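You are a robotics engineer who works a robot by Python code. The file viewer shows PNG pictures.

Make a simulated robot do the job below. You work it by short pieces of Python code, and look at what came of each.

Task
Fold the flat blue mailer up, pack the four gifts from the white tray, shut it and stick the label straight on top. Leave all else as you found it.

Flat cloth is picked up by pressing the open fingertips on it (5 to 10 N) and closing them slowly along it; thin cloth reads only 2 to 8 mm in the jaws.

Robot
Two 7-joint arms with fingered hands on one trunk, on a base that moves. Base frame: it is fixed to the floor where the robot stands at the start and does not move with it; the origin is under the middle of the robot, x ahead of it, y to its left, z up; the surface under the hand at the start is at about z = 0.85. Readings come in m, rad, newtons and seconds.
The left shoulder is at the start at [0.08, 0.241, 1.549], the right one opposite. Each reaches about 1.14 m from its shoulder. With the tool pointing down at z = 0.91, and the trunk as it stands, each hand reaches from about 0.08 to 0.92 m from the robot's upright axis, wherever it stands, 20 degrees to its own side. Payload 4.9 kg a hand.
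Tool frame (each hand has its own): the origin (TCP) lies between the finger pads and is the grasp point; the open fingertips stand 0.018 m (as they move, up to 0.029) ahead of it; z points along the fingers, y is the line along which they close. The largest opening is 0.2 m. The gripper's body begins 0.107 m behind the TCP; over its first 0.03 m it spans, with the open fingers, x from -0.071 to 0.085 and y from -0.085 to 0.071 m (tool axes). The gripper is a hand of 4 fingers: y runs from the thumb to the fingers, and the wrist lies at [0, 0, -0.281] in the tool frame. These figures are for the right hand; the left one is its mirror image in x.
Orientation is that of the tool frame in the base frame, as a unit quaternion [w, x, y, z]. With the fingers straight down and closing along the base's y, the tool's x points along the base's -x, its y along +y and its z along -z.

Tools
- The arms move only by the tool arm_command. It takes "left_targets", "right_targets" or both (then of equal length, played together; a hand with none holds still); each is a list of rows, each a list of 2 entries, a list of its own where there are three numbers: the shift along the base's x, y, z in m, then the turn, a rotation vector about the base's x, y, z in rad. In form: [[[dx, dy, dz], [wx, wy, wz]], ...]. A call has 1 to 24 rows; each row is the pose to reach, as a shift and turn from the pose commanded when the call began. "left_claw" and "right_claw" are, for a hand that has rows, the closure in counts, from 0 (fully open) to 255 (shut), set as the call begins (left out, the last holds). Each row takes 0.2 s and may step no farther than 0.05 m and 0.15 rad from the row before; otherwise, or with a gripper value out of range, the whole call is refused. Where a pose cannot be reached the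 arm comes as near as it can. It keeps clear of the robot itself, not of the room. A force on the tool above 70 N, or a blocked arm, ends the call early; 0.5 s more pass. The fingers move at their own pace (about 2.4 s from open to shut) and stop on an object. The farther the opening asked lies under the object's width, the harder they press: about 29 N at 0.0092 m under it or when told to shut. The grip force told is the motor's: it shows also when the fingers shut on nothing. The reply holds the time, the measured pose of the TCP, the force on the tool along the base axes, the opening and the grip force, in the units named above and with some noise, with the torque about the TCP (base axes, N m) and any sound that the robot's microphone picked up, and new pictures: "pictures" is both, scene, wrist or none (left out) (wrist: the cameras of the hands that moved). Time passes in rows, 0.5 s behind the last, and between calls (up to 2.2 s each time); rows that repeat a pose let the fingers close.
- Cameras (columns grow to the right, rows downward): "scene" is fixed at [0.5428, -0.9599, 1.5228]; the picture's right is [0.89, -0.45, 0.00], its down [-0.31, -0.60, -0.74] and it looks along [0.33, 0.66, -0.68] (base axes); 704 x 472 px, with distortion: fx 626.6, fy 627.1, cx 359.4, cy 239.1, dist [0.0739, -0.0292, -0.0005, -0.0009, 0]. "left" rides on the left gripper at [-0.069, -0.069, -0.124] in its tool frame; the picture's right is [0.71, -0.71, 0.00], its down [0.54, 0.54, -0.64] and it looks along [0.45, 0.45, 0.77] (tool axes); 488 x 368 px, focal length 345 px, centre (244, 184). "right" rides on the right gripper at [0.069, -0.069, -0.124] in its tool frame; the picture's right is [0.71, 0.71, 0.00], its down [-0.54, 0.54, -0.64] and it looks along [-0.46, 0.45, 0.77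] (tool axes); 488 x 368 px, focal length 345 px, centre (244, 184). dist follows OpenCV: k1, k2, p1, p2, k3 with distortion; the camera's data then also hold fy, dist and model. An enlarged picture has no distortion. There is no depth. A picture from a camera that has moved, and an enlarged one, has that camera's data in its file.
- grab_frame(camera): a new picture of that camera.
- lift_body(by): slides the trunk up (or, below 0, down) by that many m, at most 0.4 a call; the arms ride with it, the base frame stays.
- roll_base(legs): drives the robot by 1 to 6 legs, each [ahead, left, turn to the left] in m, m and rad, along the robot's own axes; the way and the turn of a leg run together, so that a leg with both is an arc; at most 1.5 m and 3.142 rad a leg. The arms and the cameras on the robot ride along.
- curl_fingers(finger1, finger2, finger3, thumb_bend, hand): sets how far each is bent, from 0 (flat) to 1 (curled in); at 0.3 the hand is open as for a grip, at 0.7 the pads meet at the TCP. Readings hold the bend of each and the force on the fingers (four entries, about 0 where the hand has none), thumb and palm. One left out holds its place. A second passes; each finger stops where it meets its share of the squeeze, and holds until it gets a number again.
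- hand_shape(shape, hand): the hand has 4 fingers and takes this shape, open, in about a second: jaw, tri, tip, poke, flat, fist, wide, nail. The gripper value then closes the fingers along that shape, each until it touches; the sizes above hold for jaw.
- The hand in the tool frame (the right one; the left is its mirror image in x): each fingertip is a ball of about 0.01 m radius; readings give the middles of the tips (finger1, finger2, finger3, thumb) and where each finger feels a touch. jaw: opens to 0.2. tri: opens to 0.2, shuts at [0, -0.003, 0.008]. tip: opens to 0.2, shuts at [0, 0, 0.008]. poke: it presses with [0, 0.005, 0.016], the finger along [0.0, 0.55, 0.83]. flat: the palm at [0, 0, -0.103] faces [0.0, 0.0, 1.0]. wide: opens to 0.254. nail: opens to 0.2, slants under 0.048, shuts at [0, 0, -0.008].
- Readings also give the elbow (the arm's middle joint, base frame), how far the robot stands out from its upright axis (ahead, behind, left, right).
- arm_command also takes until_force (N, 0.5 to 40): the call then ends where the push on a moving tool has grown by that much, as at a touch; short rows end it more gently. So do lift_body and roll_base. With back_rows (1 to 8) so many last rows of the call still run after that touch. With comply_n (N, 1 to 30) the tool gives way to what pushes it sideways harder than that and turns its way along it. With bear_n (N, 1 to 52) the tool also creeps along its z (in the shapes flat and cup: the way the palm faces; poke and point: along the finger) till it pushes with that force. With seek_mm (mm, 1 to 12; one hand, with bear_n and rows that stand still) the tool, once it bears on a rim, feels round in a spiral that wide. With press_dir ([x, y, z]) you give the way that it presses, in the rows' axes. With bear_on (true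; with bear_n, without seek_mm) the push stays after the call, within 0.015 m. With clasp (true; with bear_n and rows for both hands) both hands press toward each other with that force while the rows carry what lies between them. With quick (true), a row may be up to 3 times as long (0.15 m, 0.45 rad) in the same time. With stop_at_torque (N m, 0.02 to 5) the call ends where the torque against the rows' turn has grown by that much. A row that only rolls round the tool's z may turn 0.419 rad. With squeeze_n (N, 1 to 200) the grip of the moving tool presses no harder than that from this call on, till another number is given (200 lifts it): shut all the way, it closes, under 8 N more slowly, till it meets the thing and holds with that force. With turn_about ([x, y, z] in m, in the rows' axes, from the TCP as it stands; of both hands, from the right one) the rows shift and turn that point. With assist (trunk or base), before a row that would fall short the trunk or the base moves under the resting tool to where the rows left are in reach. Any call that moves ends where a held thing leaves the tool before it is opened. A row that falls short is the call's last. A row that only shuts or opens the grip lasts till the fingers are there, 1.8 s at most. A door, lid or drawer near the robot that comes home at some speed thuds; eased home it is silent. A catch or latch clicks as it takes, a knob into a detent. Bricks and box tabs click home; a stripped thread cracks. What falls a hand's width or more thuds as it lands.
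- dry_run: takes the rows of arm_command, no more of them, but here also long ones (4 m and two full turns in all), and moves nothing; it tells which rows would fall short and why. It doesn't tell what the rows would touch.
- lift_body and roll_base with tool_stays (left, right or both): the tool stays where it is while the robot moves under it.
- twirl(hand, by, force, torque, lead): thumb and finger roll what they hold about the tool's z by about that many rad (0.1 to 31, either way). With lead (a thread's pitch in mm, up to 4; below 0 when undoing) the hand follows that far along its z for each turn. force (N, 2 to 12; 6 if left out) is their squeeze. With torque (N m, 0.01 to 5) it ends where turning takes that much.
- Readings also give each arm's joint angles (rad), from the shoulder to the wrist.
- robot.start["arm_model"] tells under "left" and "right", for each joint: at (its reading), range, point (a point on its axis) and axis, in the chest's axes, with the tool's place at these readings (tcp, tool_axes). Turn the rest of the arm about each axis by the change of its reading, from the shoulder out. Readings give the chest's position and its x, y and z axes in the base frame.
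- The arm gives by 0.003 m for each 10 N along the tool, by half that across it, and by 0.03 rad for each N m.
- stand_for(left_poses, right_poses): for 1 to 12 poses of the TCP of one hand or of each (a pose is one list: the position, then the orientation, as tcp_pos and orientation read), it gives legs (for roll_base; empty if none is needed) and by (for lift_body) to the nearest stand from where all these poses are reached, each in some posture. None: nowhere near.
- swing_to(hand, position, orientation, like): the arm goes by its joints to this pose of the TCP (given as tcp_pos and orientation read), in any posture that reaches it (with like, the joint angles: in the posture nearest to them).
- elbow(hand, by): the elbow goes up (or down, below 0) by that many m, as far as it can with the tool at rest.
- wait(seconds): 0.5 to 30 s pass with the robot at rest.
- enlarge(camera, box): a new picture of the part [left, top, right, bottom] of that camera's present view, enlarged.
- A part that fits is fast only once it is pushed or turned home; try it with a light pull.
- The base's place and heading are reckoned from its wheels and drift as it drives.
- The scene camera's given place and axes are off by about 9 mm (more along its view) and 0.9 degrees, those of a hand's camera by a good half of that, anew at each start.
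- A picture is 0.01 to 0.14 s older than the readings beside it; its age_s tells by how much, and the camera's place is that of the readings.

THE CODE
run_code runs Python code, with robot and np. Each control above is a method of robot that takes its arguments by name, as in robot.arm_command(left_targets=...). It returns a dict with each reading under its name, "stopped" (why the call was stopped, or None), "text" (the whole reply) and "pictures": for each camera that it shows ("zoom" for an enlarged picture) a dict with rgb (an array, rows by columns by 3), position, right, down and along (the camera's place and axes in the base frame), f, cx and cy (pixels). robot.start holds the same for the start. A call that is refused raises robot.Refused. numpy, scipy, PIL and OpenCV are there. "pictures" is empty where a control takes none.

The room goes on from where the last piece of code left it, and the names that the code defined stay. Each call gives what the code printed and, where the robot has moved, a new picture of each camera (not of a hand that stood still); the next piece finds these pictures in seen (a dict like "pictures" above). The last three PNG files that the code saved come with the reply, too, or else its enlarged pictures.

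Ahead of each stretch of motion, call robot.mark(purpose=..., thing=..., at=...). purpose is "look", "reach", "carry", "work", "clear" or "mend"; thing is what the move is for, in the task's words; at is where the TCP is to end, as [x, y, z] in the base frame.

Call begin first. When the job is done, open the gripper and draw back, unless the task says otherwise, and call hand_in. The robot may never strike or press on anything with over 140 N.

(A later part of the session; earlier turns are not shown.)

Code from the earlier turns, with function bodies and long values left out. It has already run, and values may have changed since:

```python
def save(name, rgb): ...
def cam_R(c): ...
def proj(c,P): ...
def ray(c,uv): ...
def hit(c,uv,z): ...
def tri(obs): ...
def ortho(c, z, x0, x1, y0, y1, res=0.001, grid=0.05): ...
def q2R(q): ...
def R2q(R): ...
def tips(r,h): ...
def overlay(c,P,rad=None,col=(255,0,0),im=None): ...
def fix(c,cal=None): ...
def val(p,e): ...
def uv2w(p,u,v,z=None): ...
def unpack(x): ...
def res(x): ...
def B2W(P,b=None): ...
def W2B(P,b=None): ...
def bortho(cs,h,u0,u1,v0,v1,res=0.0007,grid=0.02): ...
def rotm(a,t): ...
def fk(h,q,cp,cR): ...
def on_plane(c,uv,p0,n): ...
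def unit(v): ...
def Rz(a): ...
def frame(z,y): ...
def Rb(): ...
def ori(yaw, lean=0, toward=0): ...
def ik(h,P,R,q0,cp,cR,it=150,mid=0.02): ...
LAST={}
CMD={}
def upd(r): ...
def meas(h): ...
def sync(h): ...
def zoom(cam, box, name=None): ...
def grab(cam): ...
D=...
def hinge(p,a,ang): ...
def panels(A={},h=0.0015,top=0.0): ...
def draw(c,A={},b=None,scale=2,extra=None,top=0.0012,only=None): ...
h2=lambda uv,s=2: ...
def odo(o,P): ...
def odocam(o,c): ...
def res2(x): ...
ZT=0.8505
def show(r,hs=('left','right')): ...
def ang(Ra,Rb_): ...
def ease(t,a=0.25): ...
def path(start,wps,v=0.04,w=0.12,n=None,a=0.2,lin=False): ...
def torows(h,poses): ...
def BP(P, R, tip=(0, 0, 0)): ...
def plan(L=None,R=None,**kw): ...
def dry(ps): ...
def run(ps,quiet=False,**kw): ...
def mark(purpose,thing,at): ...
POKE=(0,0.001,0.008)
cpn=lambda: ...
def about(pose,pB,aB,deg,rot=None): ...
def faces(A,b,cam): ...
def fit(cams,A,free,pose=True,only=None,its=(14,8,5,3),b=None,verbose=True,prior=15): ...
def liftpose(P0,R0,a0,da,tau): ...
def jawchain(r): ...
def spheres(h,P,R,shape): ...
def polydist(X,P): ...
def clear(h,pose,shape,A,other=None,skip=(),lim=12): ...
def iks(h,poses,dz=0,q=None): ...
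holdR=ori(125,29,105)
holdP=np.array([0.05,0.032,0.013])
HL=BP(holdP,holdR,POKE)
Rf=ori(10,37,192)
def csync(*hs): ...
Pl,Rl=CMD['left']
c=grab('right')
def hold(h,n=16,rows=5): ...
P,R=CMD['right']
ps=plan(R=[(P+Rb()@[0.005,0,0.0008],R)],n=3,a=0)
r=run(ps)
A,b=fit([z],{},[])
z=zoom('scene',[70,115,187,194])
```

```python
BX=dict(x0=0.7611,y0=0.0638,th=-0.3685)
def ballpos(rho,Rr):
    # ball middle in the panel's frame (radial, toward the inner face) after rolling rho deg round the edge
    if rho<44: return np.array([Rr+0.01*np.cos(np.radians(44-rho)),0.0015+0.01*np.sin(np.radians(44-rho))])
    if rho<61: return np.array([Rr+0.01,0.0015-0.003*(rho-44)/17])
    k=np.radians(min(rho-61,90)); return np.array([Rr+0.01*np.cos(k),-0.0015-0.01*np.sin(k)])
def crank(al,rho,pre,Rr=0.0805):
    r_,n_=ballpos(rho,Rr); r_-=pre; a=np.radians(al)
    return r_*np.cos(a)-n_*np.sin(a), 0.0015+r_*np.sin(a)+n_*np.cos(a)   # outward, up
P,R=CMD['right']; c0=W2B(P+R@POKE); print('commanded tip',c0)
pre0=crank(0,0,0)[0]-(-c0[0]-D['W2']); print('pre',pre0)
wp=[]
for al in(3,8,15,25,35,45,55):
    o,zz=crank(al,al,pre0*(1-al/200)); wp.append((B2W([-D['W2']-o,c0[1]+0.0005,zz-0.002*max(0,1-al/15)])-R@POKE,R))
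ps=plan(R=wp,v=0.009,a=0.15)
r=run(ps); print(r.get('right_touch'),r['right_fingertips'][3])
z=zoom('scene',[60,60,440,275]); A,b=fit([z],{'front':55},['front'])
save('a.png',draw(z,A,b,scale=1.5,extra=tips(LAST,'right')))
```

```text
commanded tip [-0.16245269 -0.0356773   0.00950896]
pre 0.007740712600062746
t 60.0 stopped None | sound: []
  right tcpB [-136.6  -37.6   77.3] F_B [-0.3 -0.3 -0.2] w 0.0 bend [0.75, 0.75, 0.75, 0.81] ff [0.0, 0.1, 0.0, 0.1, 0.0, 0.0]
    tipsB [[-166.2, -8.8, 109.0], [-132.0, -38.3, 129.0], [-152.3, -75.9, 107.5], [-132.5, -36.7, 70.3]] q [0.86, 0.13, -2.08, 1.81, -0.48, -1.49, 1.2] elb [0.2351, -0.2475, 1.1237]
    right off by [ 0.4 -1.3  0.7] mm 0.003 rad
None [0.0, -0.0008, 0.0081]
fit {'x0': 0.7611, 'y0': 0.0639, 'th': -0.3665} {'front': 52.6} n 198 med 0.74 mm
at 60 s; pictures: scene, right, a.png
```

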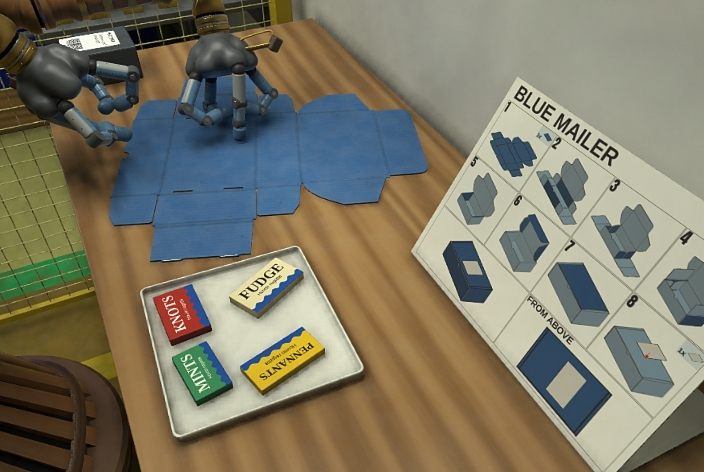

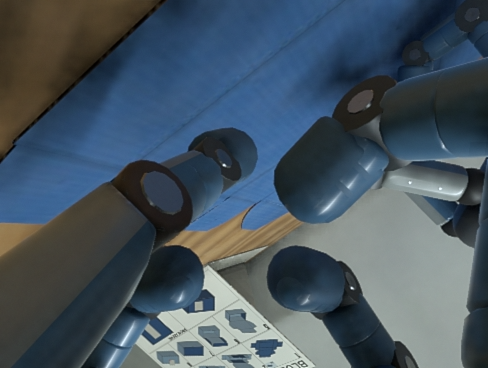

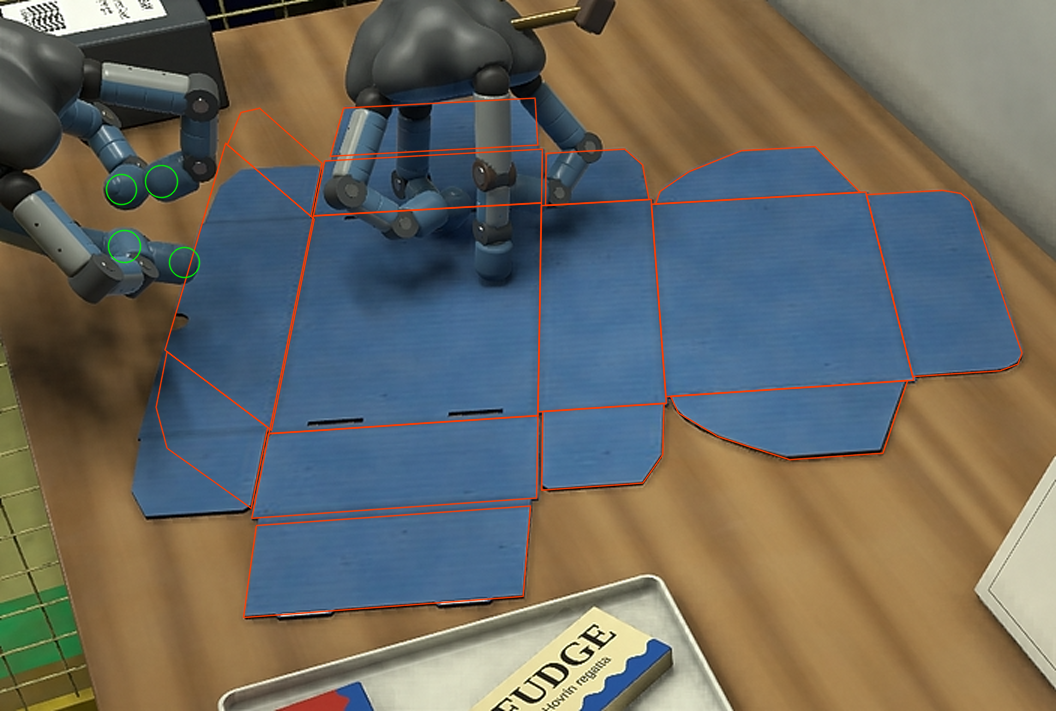

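```python
r=upd(robot.wait(seconds=0.5)); print(r.get('left_touch'),r['left_fingertips'][3],r['left_mean force'])
cs=grab('scene'); cr=grab('right')
A,b=fit([zoom('scene',[95,60,440,275])],{},[])
save('a.png',ortho(fix(cs),ZT,0.42,0.95,-0.35,0.6,0.001))
save('b.png',ortho(fix(cr),ZT,0.42,0.95,-0.35,0.6,0.001))
zoom('scene',[20,20,200,141],'c.png')
```

```text
[None, None, None, [-0.0056, -0.0015, 0.0191]] [0.0003, 0.0003, 0.0071] [0.46, 0.14, 16.6]
fit {'x0': 0.7618, 'y0': 0.0637, 'th': -0.3673} {} n 236 med 0.78 mm
at 61 s; pictures: scene, a.png, b.png, c.png
```

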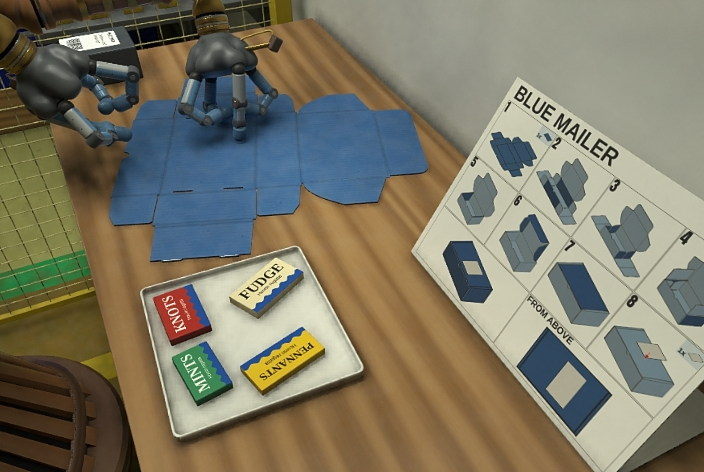

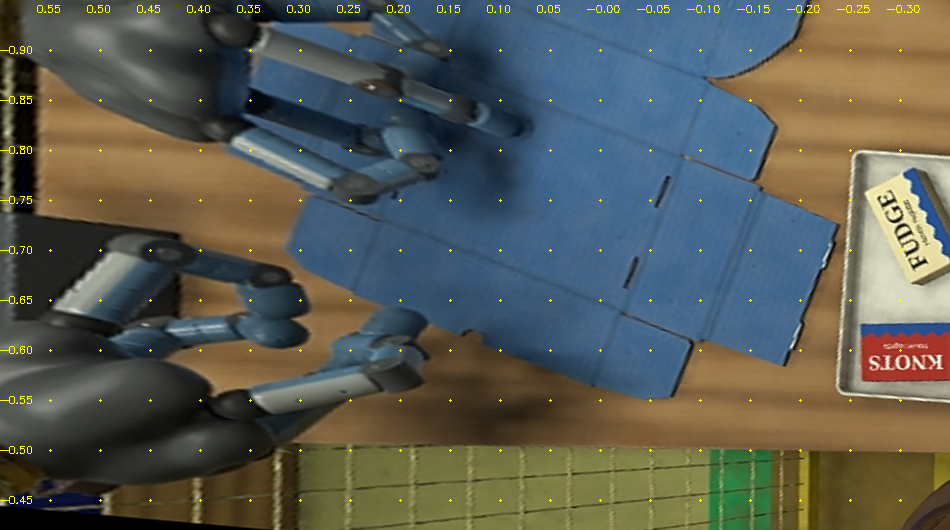

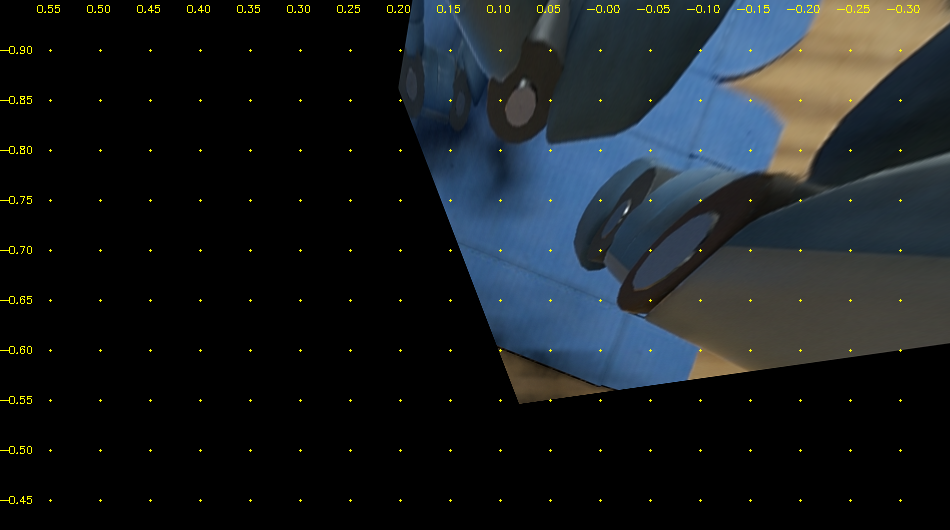

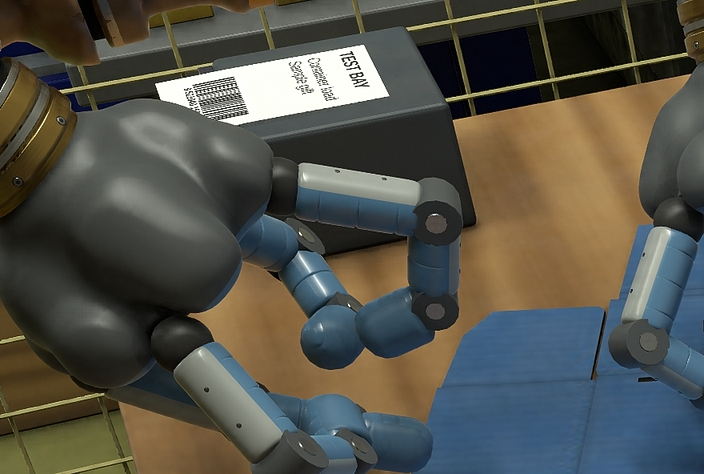

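```python
BX=dict(x0=0.7615,y0=0.0637,th=-0.368); BXo=dict(BX)
csync('left','right')
drag=np.array([-0.115,0.014,0.0025]); Pl,Rl=CMD['left']; print(W2B(Pl),W2B(meas('left')[0]))
BX=dict(x0=BXo['x0']+drag[0],y0=BXo['y0']+drag[1],th=BXo['th'])
HL=(Pl+drag,Rl)
Rf=ori(30,22,210)
def fpose(al,r_=0.066,v=-0.095,R=None,off=0.0115):
    a=np.radians(al); return BP((-D['W2']-r_*np.cos(a)-off*np.sin(a),v,0.0015+r_*np.sin(a)-off*np.cos(a)),Rf if R is None else R,POKE)
for al in(0,30,60,90,120):
    print(al,fpose(al)[0].round(3),clear('right',fpose(al),'poke',{'front':al},('left',HL,'poke'),skip=(),lim=10))
wpR=[(np.array([0.53,0.04,0.93]),Rb()@ori(20,30,200)),(fpose(0,0.115)[0]+[0,0,0.03],Rb()@Rf),(fpose(0,0.11)[0]+[0,0,-0.012],Rb()@Rf),(fpose(0,0.07)[0]+[0,0,-0.012],Rb()@Rf)]
ps=plan(L=[HL],R=wpR,v=0.015,a=0.15); dry(ps)
dry({'left':[HL]*6,'right':[fpose(0,0.11)]+[fpose(a) for a in(0,30,60,90,120)]})
iks('right',[fpose(0,0.11),fpose(120)]); iks('left',[HL])
```

```text
[0.04705993 0.03510422 0.01265051] [0.05147028 0.03495684 0.0193    ]
0 [0.47  0.042 0.848] ['f4.2-front -9', 'f4.1-earfR 8', 'f4.2-table -20', 'hands f2.0-f3.0 75']
30 [0.473 0.041 0.882] ['f4.2-front -2', 'hands f2.0-f3.0 80']
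60 [0.491 0.034 0.91 ] ['f4.2-front 0', 'hands f2.1-f3.0 82']
90 [0.521 0.022 0.925] ['f4.2-front -0', 'hands f2.1-f3.0 78']
120 [0.553 0.01  0.922] ['f4.2-front -0', 'hands f1.1-f3.0 70']
24 rows: every row is in reach
left fingertips at the last pose, as now bent (base frame): [[0.738, 0.119, 0.893], [0.697, 0.141, 0.883], [0.672, 0.105, 0.904], [0.703, 0.09, 0.859]]
right fingertips at the last pose, as now bent (base frame): [[0.446, 0.075, 0.872], [0.483, 0.046, 0.885], [0.457, 0.007, 0.871], [0.469, 0.044, 0.828]]
6 rows: every row is in reach
left fingertips at the last pose, as now bent (base frame): [[0.738, 0.119, 0.893], [0.697, 0.141, 0.883], [0.672, 0.105, 0.904], [0.703, 0.09, 0.859]]
right fingertips at the last pose, as now bent (base frame): [[0.533, 0.041, 0.958], [0.57, 0.012, 0.971], [0.544, -0.026, 0.957], [0.556, 0.01, 0.915]]
   right dz 0 err 0.000 margin 0.19 [ 0.36  0.7  -2.37  1.94  0.09 -1.48  1.76] elbow [ 0.42 -0.35  1.21]
   right dz 0 err 0.000 margin 0.36 [ 0.53  0.83 -2.21  2.04  0.25 -1.45  1.49] elbow [ 0.44 -0.42  1.25]
   left dz 0 err 0.000 margin 0.34 [ 0.03 -0.04  0.14  1.68  0.52 -1.67  1.89] elbow [0.3  0.24 1.12]
at 61 s; pictures: scene
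```

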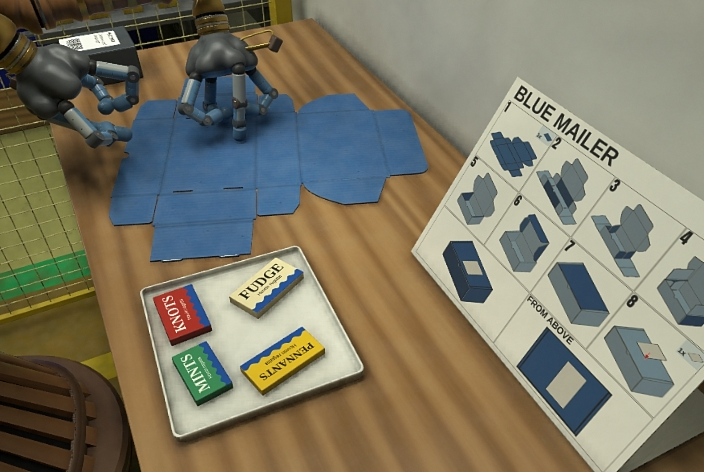

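```python
mark('mend','slide the flat blue mailer until its front wall overhangs the table',HL[0])
wpR=[(np.array([0.52,0.05,0.925]),Rb()@ori(20,30,200)),(fpose(0,0.108)[0]+[0,0,0.035],Rb()@Rf),(fpose(0,0.106)[0]+[0,0,-0.012],Rb()@Rf)]
ps=plan(L=[HL],R=wpR,v=0.02,a=0.2)
r=run(ps); print(r.get('left_touch'))
z=zoom('scene',[0,60,400,300]); A,b=fit([z],{},[],its=(25,14,8,5,3)); print(BX)
save('a.png',draw(z,A,b,scale=1.5,extra=tips(LAST,'right')))
```

```text
t 64.1 stopped None | sound: []
  left tcpB [50.1 36.6 20.1] F_B [3.3 1.4 9.7] w 0.0 bend [0.75, 0.75, 0.75, 0.81] ff [0.0, 0.0, 0.0, 0.0, 10.3, 0.0]
    tipsB [[73.6, 72.5, 47.8], [27.7, 78.4, 37.2], [16.9, 36.4, 58.2], [50.6, 33.3, 13.8]] q [0.04, -0.05, 0.13, 1.71, 0.52, -1.68, 1.9] elb [0.3021, 0.2408, 1.1225]
  right tcpB [-191.8  -97.   -14.2] F_B [ 0.4  0.1 -0.2] w 0.0 bend [0.75, 0.75, 0.75, 0.81] ff [0.0, 0.0, 0.0, 0.0, 0.0, 0.1]
    tipsB [[-222.2, -74.8, 21.8], [-176.6, -88.8, 34.8], [-186.9, -133.6, 21.3], [-189.3, -95.6, -21.6]] q [0.7, 0.52, -2.47, 1.92, -0.07, -1.46, 1.49] elb [0.329, -0.3702, 1.168]
    left off by [3.  1.5 4.9] mm 0.006 rad
    right off by [ 0.1 -0.   0.8] mm 0.003 rad
[None, None, None, [-0.0062, -0.0016, 0.019]]
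fit {'x0': 0.6405, 'y0': 0.1189, 'th': -0.4443} {} n 20 med 0.58 mm
{'x0': np.float64(0.6465), 'y0': np.float64(0.0777), 'th': -0.368}
at 64 s; pictures: scene, right, left, a.png
```

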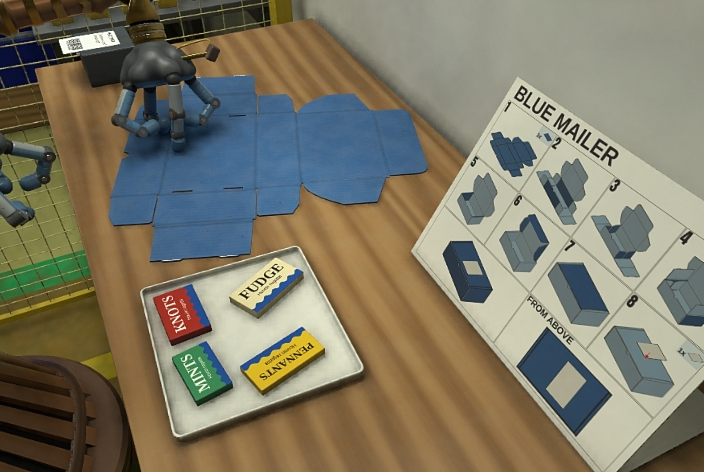

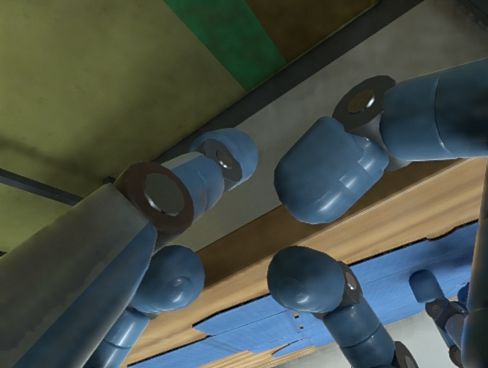

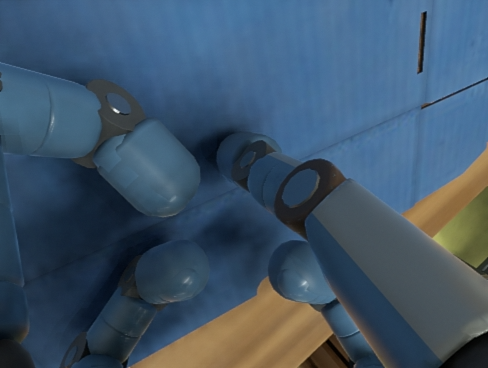

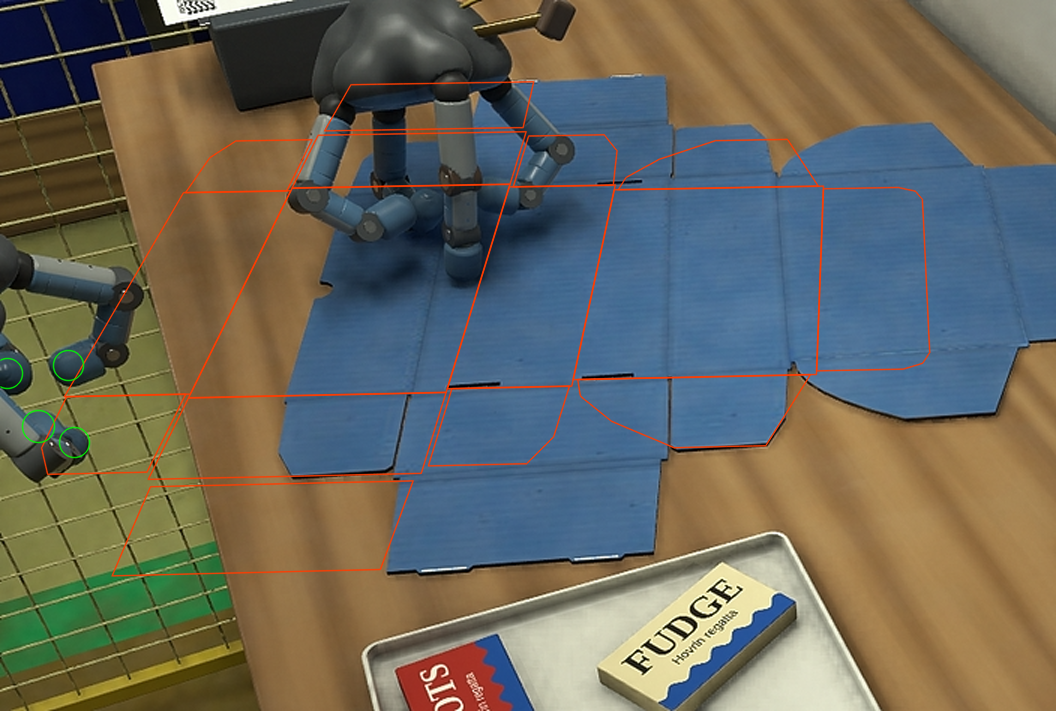

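```python
BXn=dict(BX); BX=dict(BXo)
csync('left'); Pl,Rl=CMD['left']
Rh=ori(135); dragP=np.array([0.088,0.04,0.0])
mark('mend','take hold of the flat blue mailer with the pads',B2W(dragP+[0,0,0.02]))
ps=plan(L=[(Pl+[0.004,0,0.022],Rl),BP(dragP+[0,0,0.045],Rh)],v=0.03)
r=run(ps)
r=upd(robot.hand_shape(shape='jaw',hand='left')); print(r['left_fingertips'])
ps=plan(L=[BP(dragP+[0,0,0.026],Rh)],n=5); P,R=ps['left'][-1]; ps['left']+=[(P-[0,0,0.002*i],R) for i in range(1,7)]
r=run(ps,until_force=4); print(r.get('left_touch'),r['left_fingertips'])
```

```text
t 66.3 stopped None | sound: []
  left tcpB [89.7 40.  46.2] F_B [ 0.2 -0.6 -0.4] w 0.0 bend [0.75, 0.75, 0.75, 0.81] ff [0.0, 0.0, 0.0, 0.0, 0.0, 0.1]
    tipsB [[114.7, 63.8, 83.8], [67.3, 64.6, 84.1], [65.9, 16.5, 84.1], [89.2, 40.0, 39.1]] q [-0.09, 0.34, -0.01, 1.37, 0.0, -1.72, 2.28] elb [0.4621, 0.1877, 1.1584]
    left off by [ 1.7 -0.   1.2] mm 0.013 rad
[[-0.1049, 0.0003, 0.0086], [0.0002, 0.1048, 0.0086], [0.1048, -0.0006, 0.0091], [0.0001, -0.1087, 0.0088]]
t 70.0 stopped stopped in row 10 (left hand): the force on the tool changed by as much as was asked; the commanded pose now lies on the row's line, as far along as the tool got | sound: []
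  left tcpB [89.1 38.6 20.4] F_B [-0.6  1.   1.9] w 0.2001 bend [0.3, 0.3, 0.3, 0.3] ff [1.2, 0.0, 0.1, 0.0, 0.7, 0.0]
    tipsB [[166.7, 116.5, 10.8], [11.5, 116.8, 12.5], [10.7, -38.8, 13.7], [166.1, -38.3, 11.6]] q [-0.09, 0.33, -0.0, 1.33, 0.0, -1.66, 2.28] elb [0.458, 0.1889, 1.1597]
    left off by [ 1.1 -1.4  6.4] mm 0.004 rad
[[-0.1098, 0.0, 0.0169], None, None, [-0.0001, -0.11, 0.0171]] [[-0.11, 0.0002, 0.0092], [-0.0004, 0.1101, 0.0082], [0.1101, 0.0006, 0.0071], [-0.0001, -0.1089, 0.0085]]
at 70 s; pictures: scene, left
```

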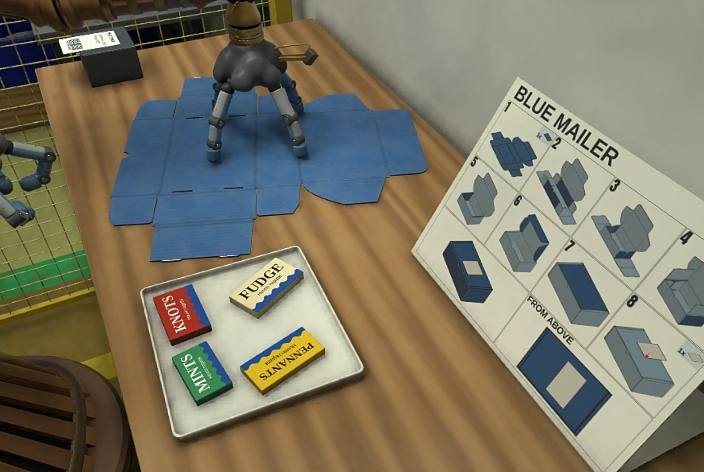

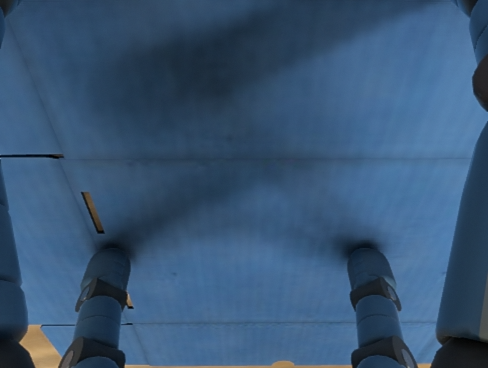

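```python
csync('left'); Pl,Rl=CMD['left']; Rl2=rotm(Rb()@[0,-1,0],0.010)@Rl
mark('mend','slide the flat blue mailer until its front wall overhangs the table',Pl+[-0.115,0.014,0])
p1=[(Pl-[0,0,0.0015],Rl2),(Pl-[0,0,0.0028],Rl2)]
ps={'left':p1+path(p1[-1],[(p1[-1][0]+[-0.115,0.014,0],Rl2)],n=10,a=0.25)}
r=run(ps,bear_n=8,bear_on=True,press_dir=[0,0,-1]); print(r.get('left_touch'))
BX=dict(BXn)
z=zoom('scene',[0,60,400,300]); A,b=fit([z],{},[],its=(25,14,8,5,3)); print(BX)
save('a.png',draw(z,A,b,scale=1.5,extra=tips(LAST,'right')))
```

```text
t 72.9 stopped None | sound: []
  left tcpB [-21.7  11.   19.1] F_B [ 3.2 -0.7  8.2] w 0.1995 bend [0.3, 0.3, 0.3, 0.3] ff [0.9, 2.5, 2.3, 0.0, 2.0, 0.0]
    tipsB [[56.2, 89.6, 11.6], [-99.8, 87.3, 10.7], [-100.0, -66.4, 12.0], [55.3, -65.9, 10.8]] q [-0.12, 0.07, -0.01, 1.67, 0.0, -1.73, 2.32] elb [0.3503, 0.2152, 1.1291]
    left off by [ 2.6 -0.3  2.4] mm 0.005 rad
[[-0.1105, 0.0001, 0.0169], [-0.0008, 0.1097, 0.0153], [0.1093, -0.0002, 0.0156], [0.001, -0.1096, 0.0164]]
fit {'x0': 0.6688, 'y0': 0.0731, 'th': -0.3451} {} n 232 med 0.76 mm
{'x0': np.float64(0.6465), 'y0': np.float64(0.0777), 'th': -0.368}
at 73 s; pictures: scene, left, a.png
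```

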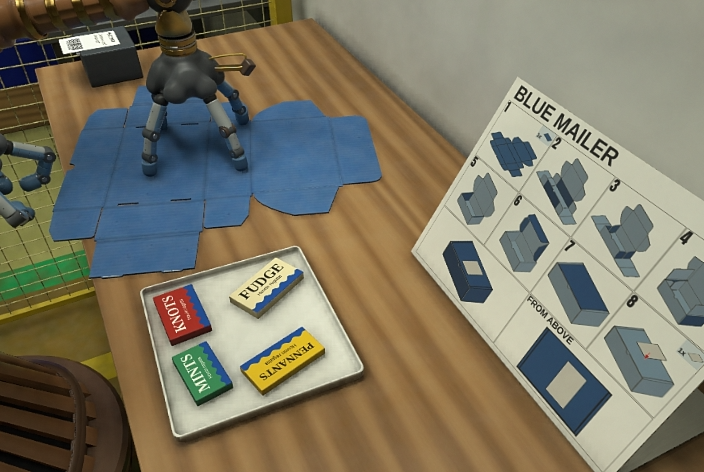

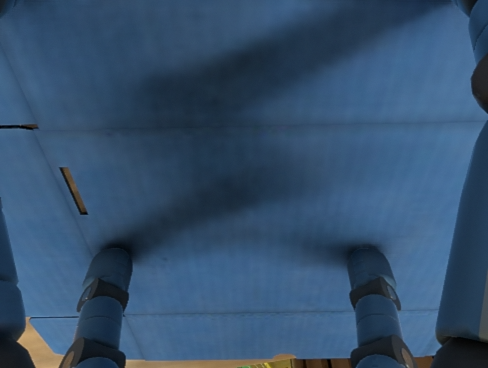

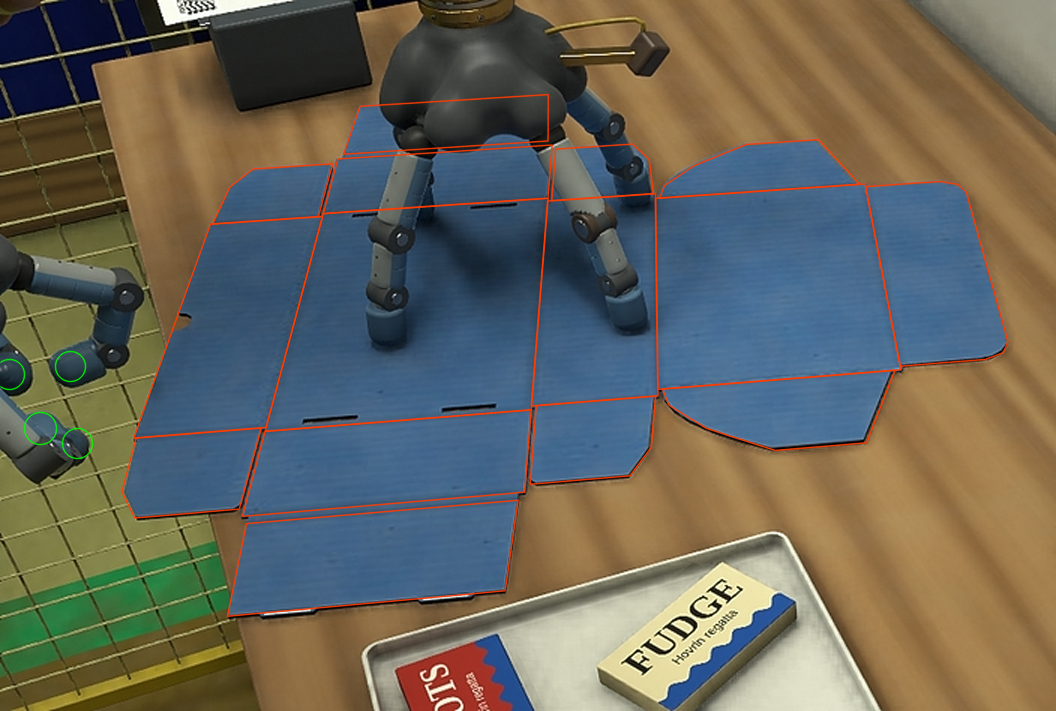

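```python
BX=dict(b); csync('left'); Pl,Rl=CMD['left']
p1=[(Pl-[0,0,0.001],Rl)]
ps={'left':p1+path(p1[-1],[(p1[-1][0]+[-0.027,0.002,0],Rz(-0.025)@Rl)],n=6,a=0.25)}
r=run(ps,bear_n=12,bear_on=True,press_dir=[0,0,-1])
BX['x0']-=0.025; BX['th']-=0.02
z=zoom('scene',[0,60,400,300]); A,b=fit([z],{},[],its=(14,8,5,3)); BX=dict(b); show(r)
save('a.png',draw(z,A,b,scale=1.5,extra=tips(LAST,'right')))
print(B2W([[-0.163,-0.1,0],[-0.0825,-0.131,0],[-0.076,-0.298,0],[-0.076,0.298,0]]).round(3))
```

```text
t 74.8 stopped None | sound: []
  left tcpB [43.6 26.1 18.8] F_B [ 5.3  0.9 11.3] w 0.1996 bend [0.3, 0.29, 0.3, 0.3] ff [1.9, 3.9, 3.7, 0.0, 2.5, 0.1]
    tipsB [[125.0, 101.0, 11.4], [-31.1, 107.7, 10.3], [-38.2, -47.6, 11.6], [117.1, -54.3, 10.8]] q [-0.13, 0.01, -0.02, 1.73, 0.0, -1.74, 2.31] elb [0.3259, 0.2236, 1.123]
    left off by [ 3.1 -0.3  5.5] mm 0.004 rad
fit {'x0': 0.653, 'y0': 0.0751, 'th': -0.3525} {} n 236 med 0.83 mm
t 74.8 stopped None | sound: []
  left tcpB [58.9 30.  18.8] F_B [ 5.3  1.  11.3] w 0.1996 bend [0.3, 0.29, 0.3, 0.3] ff [1.9, 3.9, 3.7, 0.0, 2.5, 0.1]
    tipsB [[139.7, 105.5, 11.4], [-16.4, 111.0, 10.3], [-22.3, -44.3, 11.6], [133.0, -49.8, 10.8]] q [-0.13, 0.01, -0.02, 1.73, 0.0, -1.74, 2.31] elb [0.3259, 0.2236, 1.123]
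  right tcpB [-199.3  -94.2  -15.1] F_B [0.5 0.4 0.1] w 0.0 bend [0.75, 0.75, 0.75, 0.81] ff [0.1, 0.1, 0.0, 0.1, 0.1, 0.1]
    tipsB [[-229.3, -71.5, 20.9], [-183.9, -86.2, 33.9], [-194.9, -130.8, 20.4], [-196.8, -92.7, -22.5]] q [0.7, 0.52, -2.47, 1.92, -0.07, -1.46, 1.49] elb [0.329, -0.3702, 1.168]
[[ 0.465  0.038  0.85 ]
 [ 0.53  -0.019  0.85 ]
 [ 0.479 -0.178  0.85 ]
 [ 0.685  0.381  0.85 ]]
at 75 s; pictures: scene, left, a.png
```

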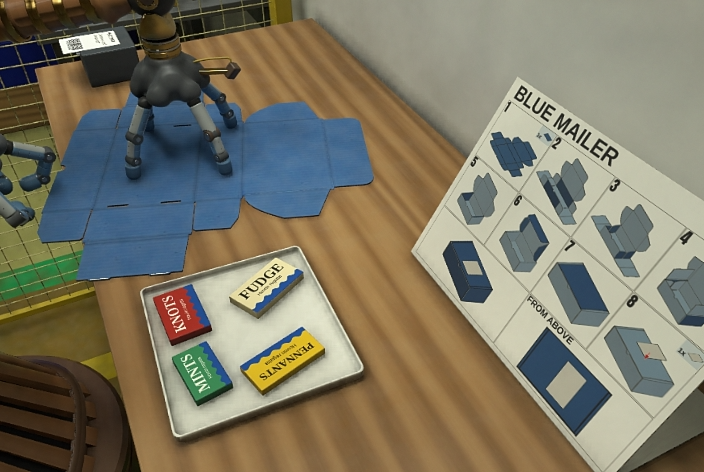

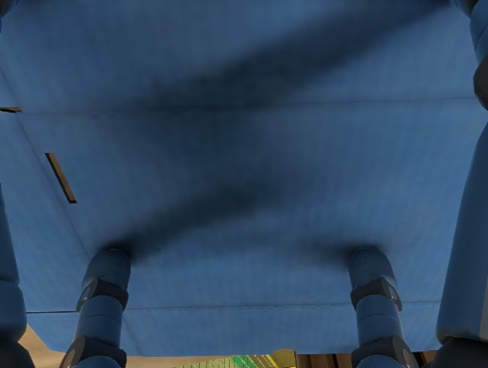

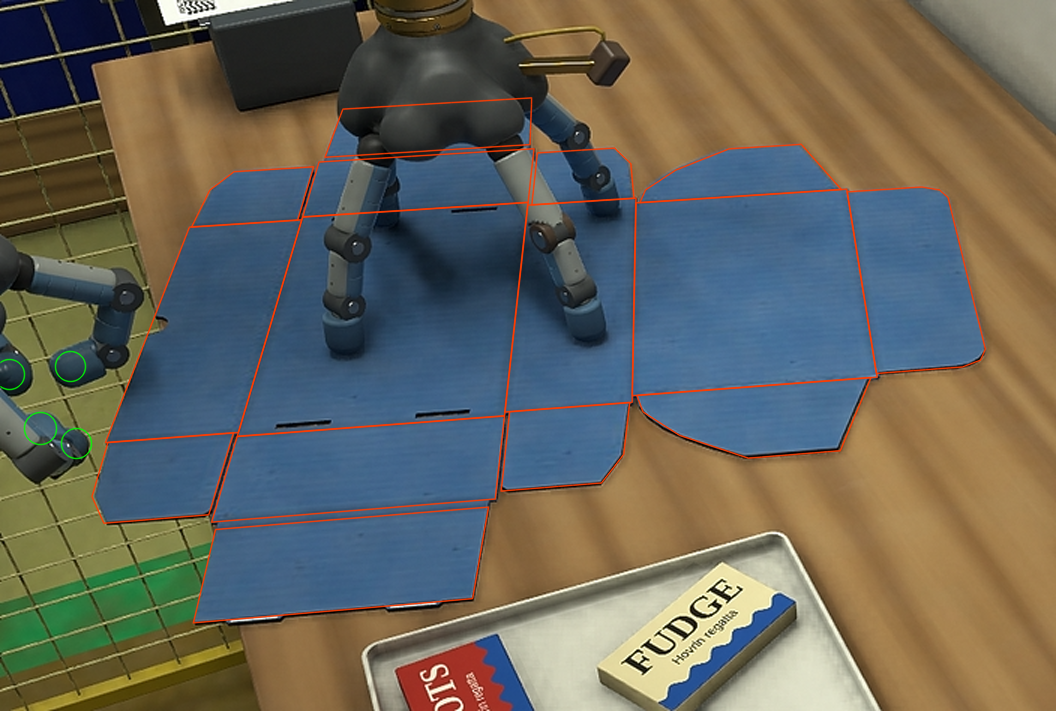

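```python
csync('right'); HLm=meas('left')
def fpose(al,r_=0.066,v=-0.102,R=None,off=0.0115):
    a=np.radians(al); return BP((-D['W2']-r_*np.cos(a)-off*np.sin(a),v,0.0015+r_*np.sin(a)-off*np.cos(a)),Rf if R is None else R,POKE)
wp=[fpose(0,0.078,off=0.024),fpose(0,0.068,off=0.018),fpose(15,off=0.016),fpose(30,off=0.013),fpose(50,R=ori(30,24,213)),fpose(70,R=ori(30,27,218)),fpose(90,R=ori(30,30,222)),fpose(105,R=ori(30,33,225)),fpose(115,R=ori(30,35,227))]
for w_,al in zip(wp,(0,0,15,30,50,70,90,105,115)): print(al,clear('right',w_,'poke',{'front':al},('left',HLm,'jaw'),lim=10))
ps=plan(R=wp,v=0.014,a=0.15); dry(ps)
```

```text
0 ['f4.2-front 6', 'f3.1-earfR 0', 'f4.2-table -32', 'hands f2.0-f3.1 76']
0 ['f4.2-front -5', 'f4.1-earfR 3', 'f4.2-table -26', 'hands f2.0-f3.1 69']
15 ['f4.2-front -2', 'f4.1-earfR 5', 'f4.2-table -7', 'hands f2.0-f3.1 75']
30 ['f4.2-front -0', 'f4.1-earfR 8', 'hands f2.0-f3.0 78']
50 ['f4.2-front 0', 'hands f2.1-f3.0 81']
70 ['f4.2-front 0', 'f3.1-earfR 7', 'hands f2.1-f3.0 77']
90 ['f4.2-front 0', 'f3.1-earfR 5', 'hands f2.1-f3.0 70']
105 ['f4.2-front -0', 'f3.1-earfR 5', 'hands f4.2-f3.1 65']
115 ['f4.2-front 0', 'f3.1-earfR 5', 'hands f4.2-f3.1 57']
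16 rows: every row is in reach
right fingertips at the last pose, as now bent (base frame): [[0.525, 0.022, 0.96], [0.56, -0.007, 0.973], [0.54, -0.043, 0.948], [0.556, 0.002, 0.916]]
at 75 s; pictures: scene
```

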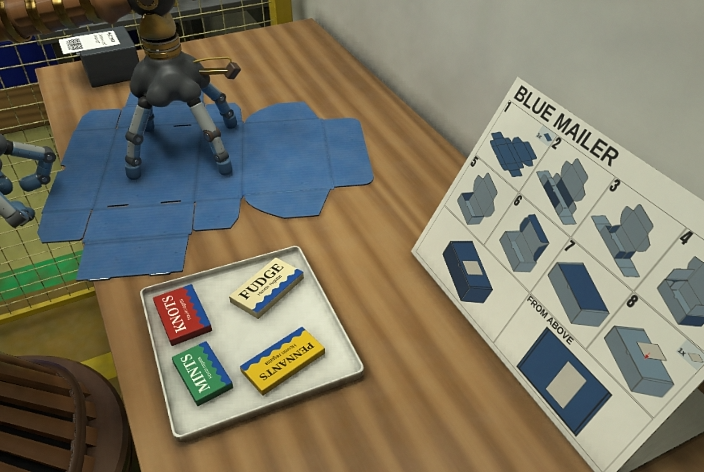

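```python
mark('work','fold up the front wall of the blue mailer',wp[-1][0])
r=run(ps); print(r.get('right_touch'))
z=zoom('scene',[0,40,400,300]); A,b=fit([z],{'front':115},['front','earfR','earfL'])
save('a.png',draw(z,A,b,scale=1.5,extra=tips(LAST,'right')))
```

```text
t 78.6 stopped None | sound: []
  right tcpB [ -69.2 -106.2   74.1] F_B [-2.5  0.6  0.2] w 0.0 bend [0.75, 0.75, 0.75, 0.79] ff [0.0, 0.1, 0.0, 0.0, 3.1, 0.0]
    tipsB [[-103.1, -94.3, 111.8], [-58.0, -110.0, 124.7], [-66.9, -150.2, 100.7], [-64.3, -102.6, 70.9]] q [0.85, 0.79, -2.44, 2.12, -0.08, -1.18, 1.47] elb [0.3605, -0.4765, 1.235]
    right off by [-0.2 -0.4  1.9] mm 0.004 rad
[None, None, None, [-0.0055, 0.0023, 0.018]]
fit {'x0': 0.6507, 'y0': 0.0743, 'th': -0.3395} {'front': 113.5, 'earfR': 2.0, 'earfL': -1.7} n 287 med 0.94 mm
at 79 s; pictures: scene, right, a.png
```

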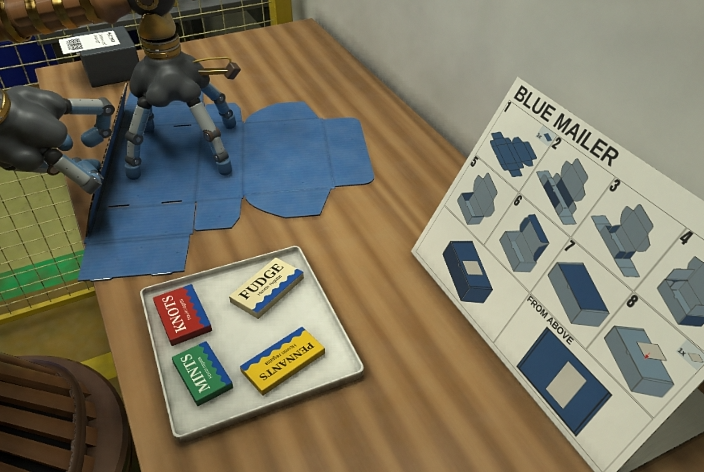

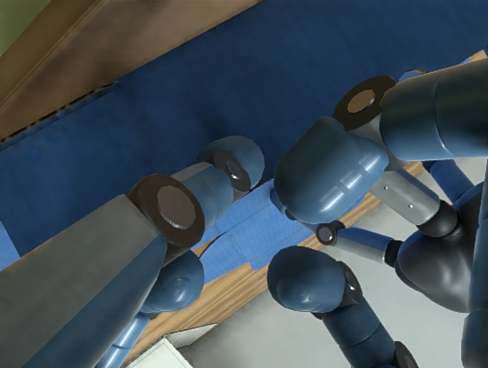

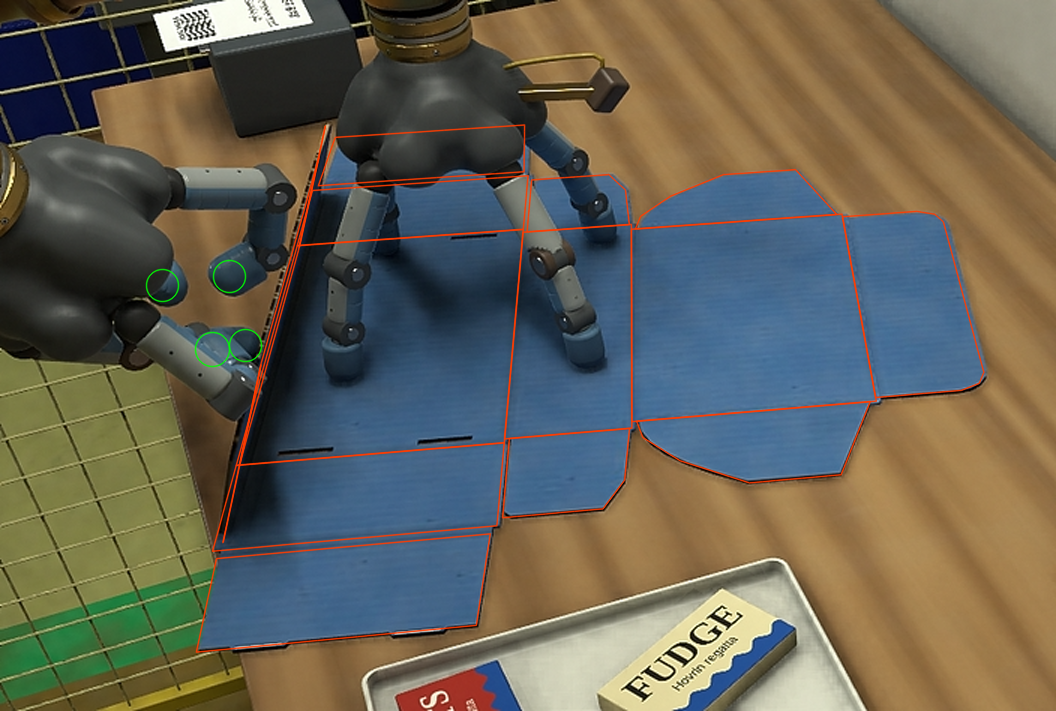

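```python
BX=dict(b)
mark('clear','front wall of the blue mailer',fpose(60)[0])
ps=plan(R=[fpose(90,R=ori(30,32,226),v=-0.104),BP((-0.135,-0.112,0.066),ori(34,30,228),POKE)],v=0.018)
r=run(ps)
z=zoom('scene',[0,40,400,300]); A,b=fit([z],{'front':88},['front','earfR','earfL'],its=(30,20,14,8,5,3))
save('a.png',draw(z,A,b,scale=1.5,extra=tips(LAST,'right')))
```

```text
t 80.8 stopped None | sound: []
  right tcpB [-138.  -114.1   73. ] F_B [-0.5 -0.9 -0.9] w 0.0 bend [0.75, 0.75, 0.75, 0.81] ff [0.1, 0.0, 0.1, 0.0, 0.1, 0.1]
    tipsB [[-171.4, -101.3, 110.8], [-125.1, -113.2, 123.3], [-132.2, -155.6, 102.8], [-135.2, -111.1, 66.5]] q [0.82, 0.77, -2.52, 2.18, -0.07, -1.31, 1.44] elb [0.3576, -0.4654, 1.2249]
    right off by [0.4 1.3 0.6] mm 0.004 rad
fit {'x0': 0.6527, 'y0': 0.0743, 'th': -0.3454} {'front': 57.6, 'earfR': 0.5, 'earfL': -0.4} n 233 med 0.50 mm
at 81 s; pictures: scene, right, a.png
```

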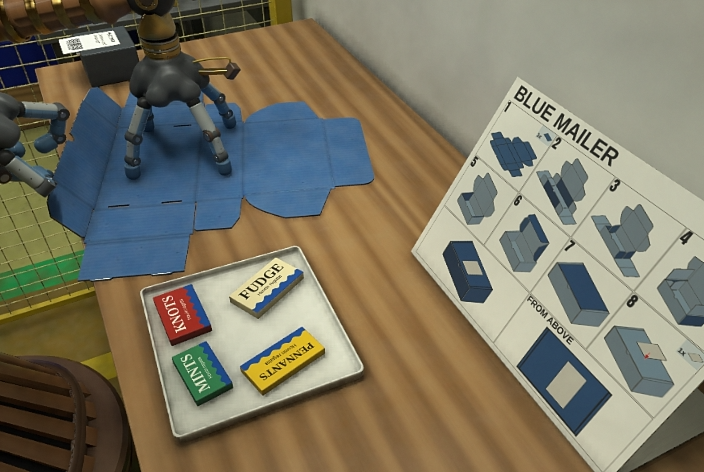

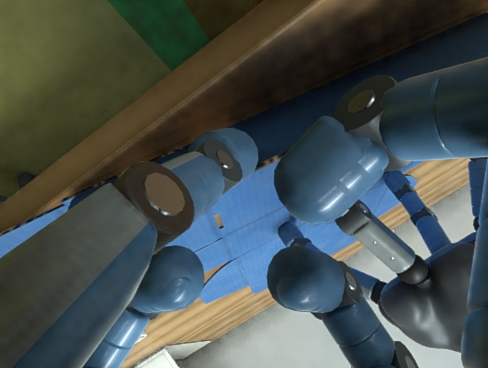

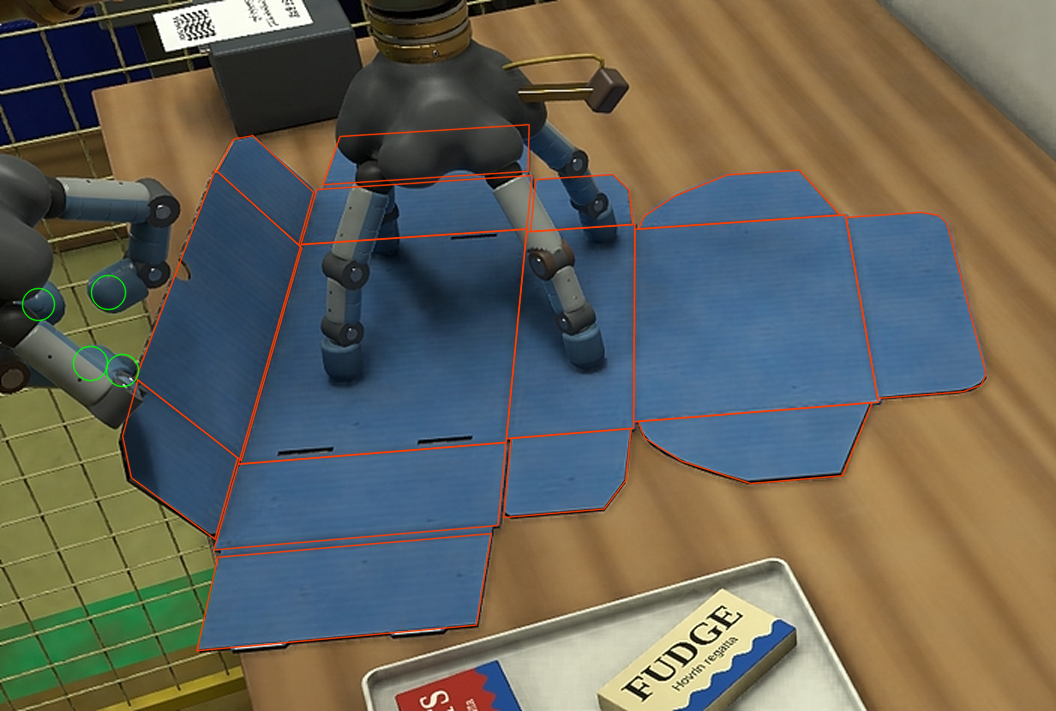

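```python
BX=dict(b); csync('left','right')
Pl,Rl=CMD['left']; Pm=meas('left')[0]; print(W2B(Pl),W2B(Pm))
HL2=(B2W([0.108,0.045,W2B(Pm)[2]+0.001]),Rl)
als=(60,80,100,120,140,155,168)
wp=[fpose(a,r_=0.066-0.006*(a-60)/108,v=-0.104,R=ori(32,np.interp(a,[60,110,168],[28,30,24]),np.interp(a,[60,168],[226,232]))) for a in als]
for w_,al in zip(wp,als): print(al,clear('right',w_,'poke',{'front':al},('left',HL2,'jaw'),lim=10),clear('left',HL2,'jaw',{'front':al},skip=('f1.2','f2.2','f3.2','f4.2'),lim=15))
ps1=plan(L=[(Pm+[0,0,0.006]+Rb()@[0.004,0,0],Rl),(HL2[0]+[0,0,0.006]-Rb()@[0.006,0,0],Rl),HL2],v=0.016); dry(ps1)
ps=plan(R=wp,v=0.016,a=0.15); dry({'left':[HL2]*len(ps['right']),**ps})
```

```text
[0.05555772 0.03112779 0.01374948] [0.05744579 0.03026057 0.0186    ]
60 ['f4.2-front 0', 'f3.2-earfR 7', 'hands f2.1-f3.0 128'] []
80 ['f4.2-front 0', 'f3.1-earfR 4', 'hands f2.1-f3.0 117'] []
100 ['f4.2-front -0', 'f3.1-earfR 4', 'hands f2.1-f3.0 102'] []
120 ['f4.2-front 0', 'f3.1-earfR 7', 'hands f2.1-f3.0 85'] []
140 ['f4.2-front 0', 'hands f2.1-f3.0 68'] []
155 ['f4.2-front 0', 'hands f2.1-f3.0 57'] []
168 ['f4.2-front 0', 'hands f2.1-f3.0 50'] []
6 rows: every row is in reach
left fingertips at the last pose, as now bent (base frame): [[0.871, 0.122, 0.862], [0.728, 0.181, 0.862], [0.668, 0.038, 0.862], [0.812, -0.021, 0.862]]
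11 rows: every row is in reach
left fingertips at the last pose, as now bent (base frame): [[0.871, 0.122, 0.862], [0.728, 0.181, 0.862], [0.668, 0.038, 0.862], [0.812, -0.021, 0.862]]
right fingertips at the last pose, as now bent (base frame): [[0.568, 0.008, 0.923], [0.607, -0.019, 0.931], [0.584, -0.058, 0.914], [0.592, -0.015, 0.876]]
at 81 s; pictures: scene
```

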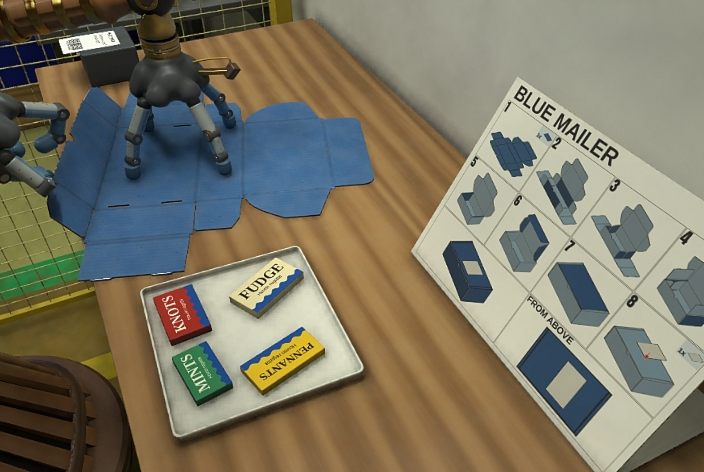

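```python
mark('work','hold the blue mailer down',HL2[0])
r=run(ps1,quiet=True); hold('left',12,rows=3)
als=(60,80,100,120,140,158)
wp=[fpose(a,r_=0.066-0.006*(a-60)/108,v=-0.104,R=ori(32,np.interp(a,[60,110,168],[28,30,24]),np.interp(a,[60,168],[226,232]))) for a in als]
mark('work','fold the front wall of the blue mailer past upright',wp[-1][0])
ps=plan(R=wp,v=0.016,a=0.2); r=run(ps)
z=zoom('scene',[0,40,400,300]); A,b=fit([z],{'front':156},['front']); save('a.png',draw(z,A,b,scale=1.2))
ps=plan(R=[wp[4],wp[3],wp[2],fpose(72,r_=0.07,v=-0.108,R=ori(34,29,228))],v=0.02,a=0.2); r=run(ps)
z=zoom('scene',[0,40,400,300]); A,b=fit([z],{'front':88},['front','earfR','earfL'],its=(30,20,14,8,5,3))
save('b.png',draw(z,A,b,scale=1.5,extra=tips(LAST,'right')))
```

```text
t 83.3 stopped None | sound: []
  left tcpB [109.9  43.8  19.6] F_B [-1.4  1.3 10.4] w 0.1985 bend [0.3, 0.3, 0.3, 0.28] ff [2.9, 2.1, 2.7, 0.0, 2.9, 0.0]
    tipsB [[190.8, 117.7, 11.4], [35.4, 126.0, 12.2], [29.3, -30.3, 10.4], [183.9, -37.2, 13.2]] q [-0.11, 0.12, -0.01, 1.6, 0.0, -1.72, 2.28] elb [0.3773, 0.2082, 1.1293]
t 85.8 stopped None | sound: []
  right tcpB [ -39.5 -107.2   48.4] F_B [-12.7  -3.8  18.7] w 0.0 bend [0.75, 0.75, 0.75, 0.81] ff [0.0, 0.0, 3.0, 0.0, 19.2, 0.0]
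    tipsB [[-68.9, -92.0, 88.6], [-21.9, -104.5, 97.2], [-31.7, -147.6, 79.3], [-34.0, -103.5, 45.6]] q [0.76, 0.82, -2.28, 2.01, 0.25, -1.16, 1.29] elb [0.3924, -0.4693, 1.2446]
    right off by [-6.  -0.1  6.7] mm 0.006 rad
fit {'x0': 0.6604, 'y0': 0.0713, 'th': -0.3111} {'front': 293.4} n 252 med 0.48 mm
t 87.5 stopped None | sound: []
  right tcpB [-118.8 -109.1   69.7] F_B [-0.8 -0.6 -0.4] w 0.0 bend [0.75, 0.75, 0.75, 0.82] ff [0.1, 0.0, 0.0, 0.0, 0.0, 0.1]
    tipsB [[-151.5, -95.6, 107.9], [-105.0, -107.5, 119.8], [-110.9, -150.3, 99.5], [-116.6, -106.8, 62.7]] q [0.81, 0.77, -2.45, 2.15, 0.0, -1.29, 1.41] elb [0.3657, -0.4663, 1.2262]
    right off by [-0.3  2.2 -1.3] mm 0.004 rad
fit {'x0': 0.6605, 'y0': 0.0711, 'th': -0.312} {'front': -19.8, 'earfR': 0.0, 'earfL': 9.0} n 198 med 0.51 mm
at 87 s; pictures: scene, right, left, a.png, b.png
```

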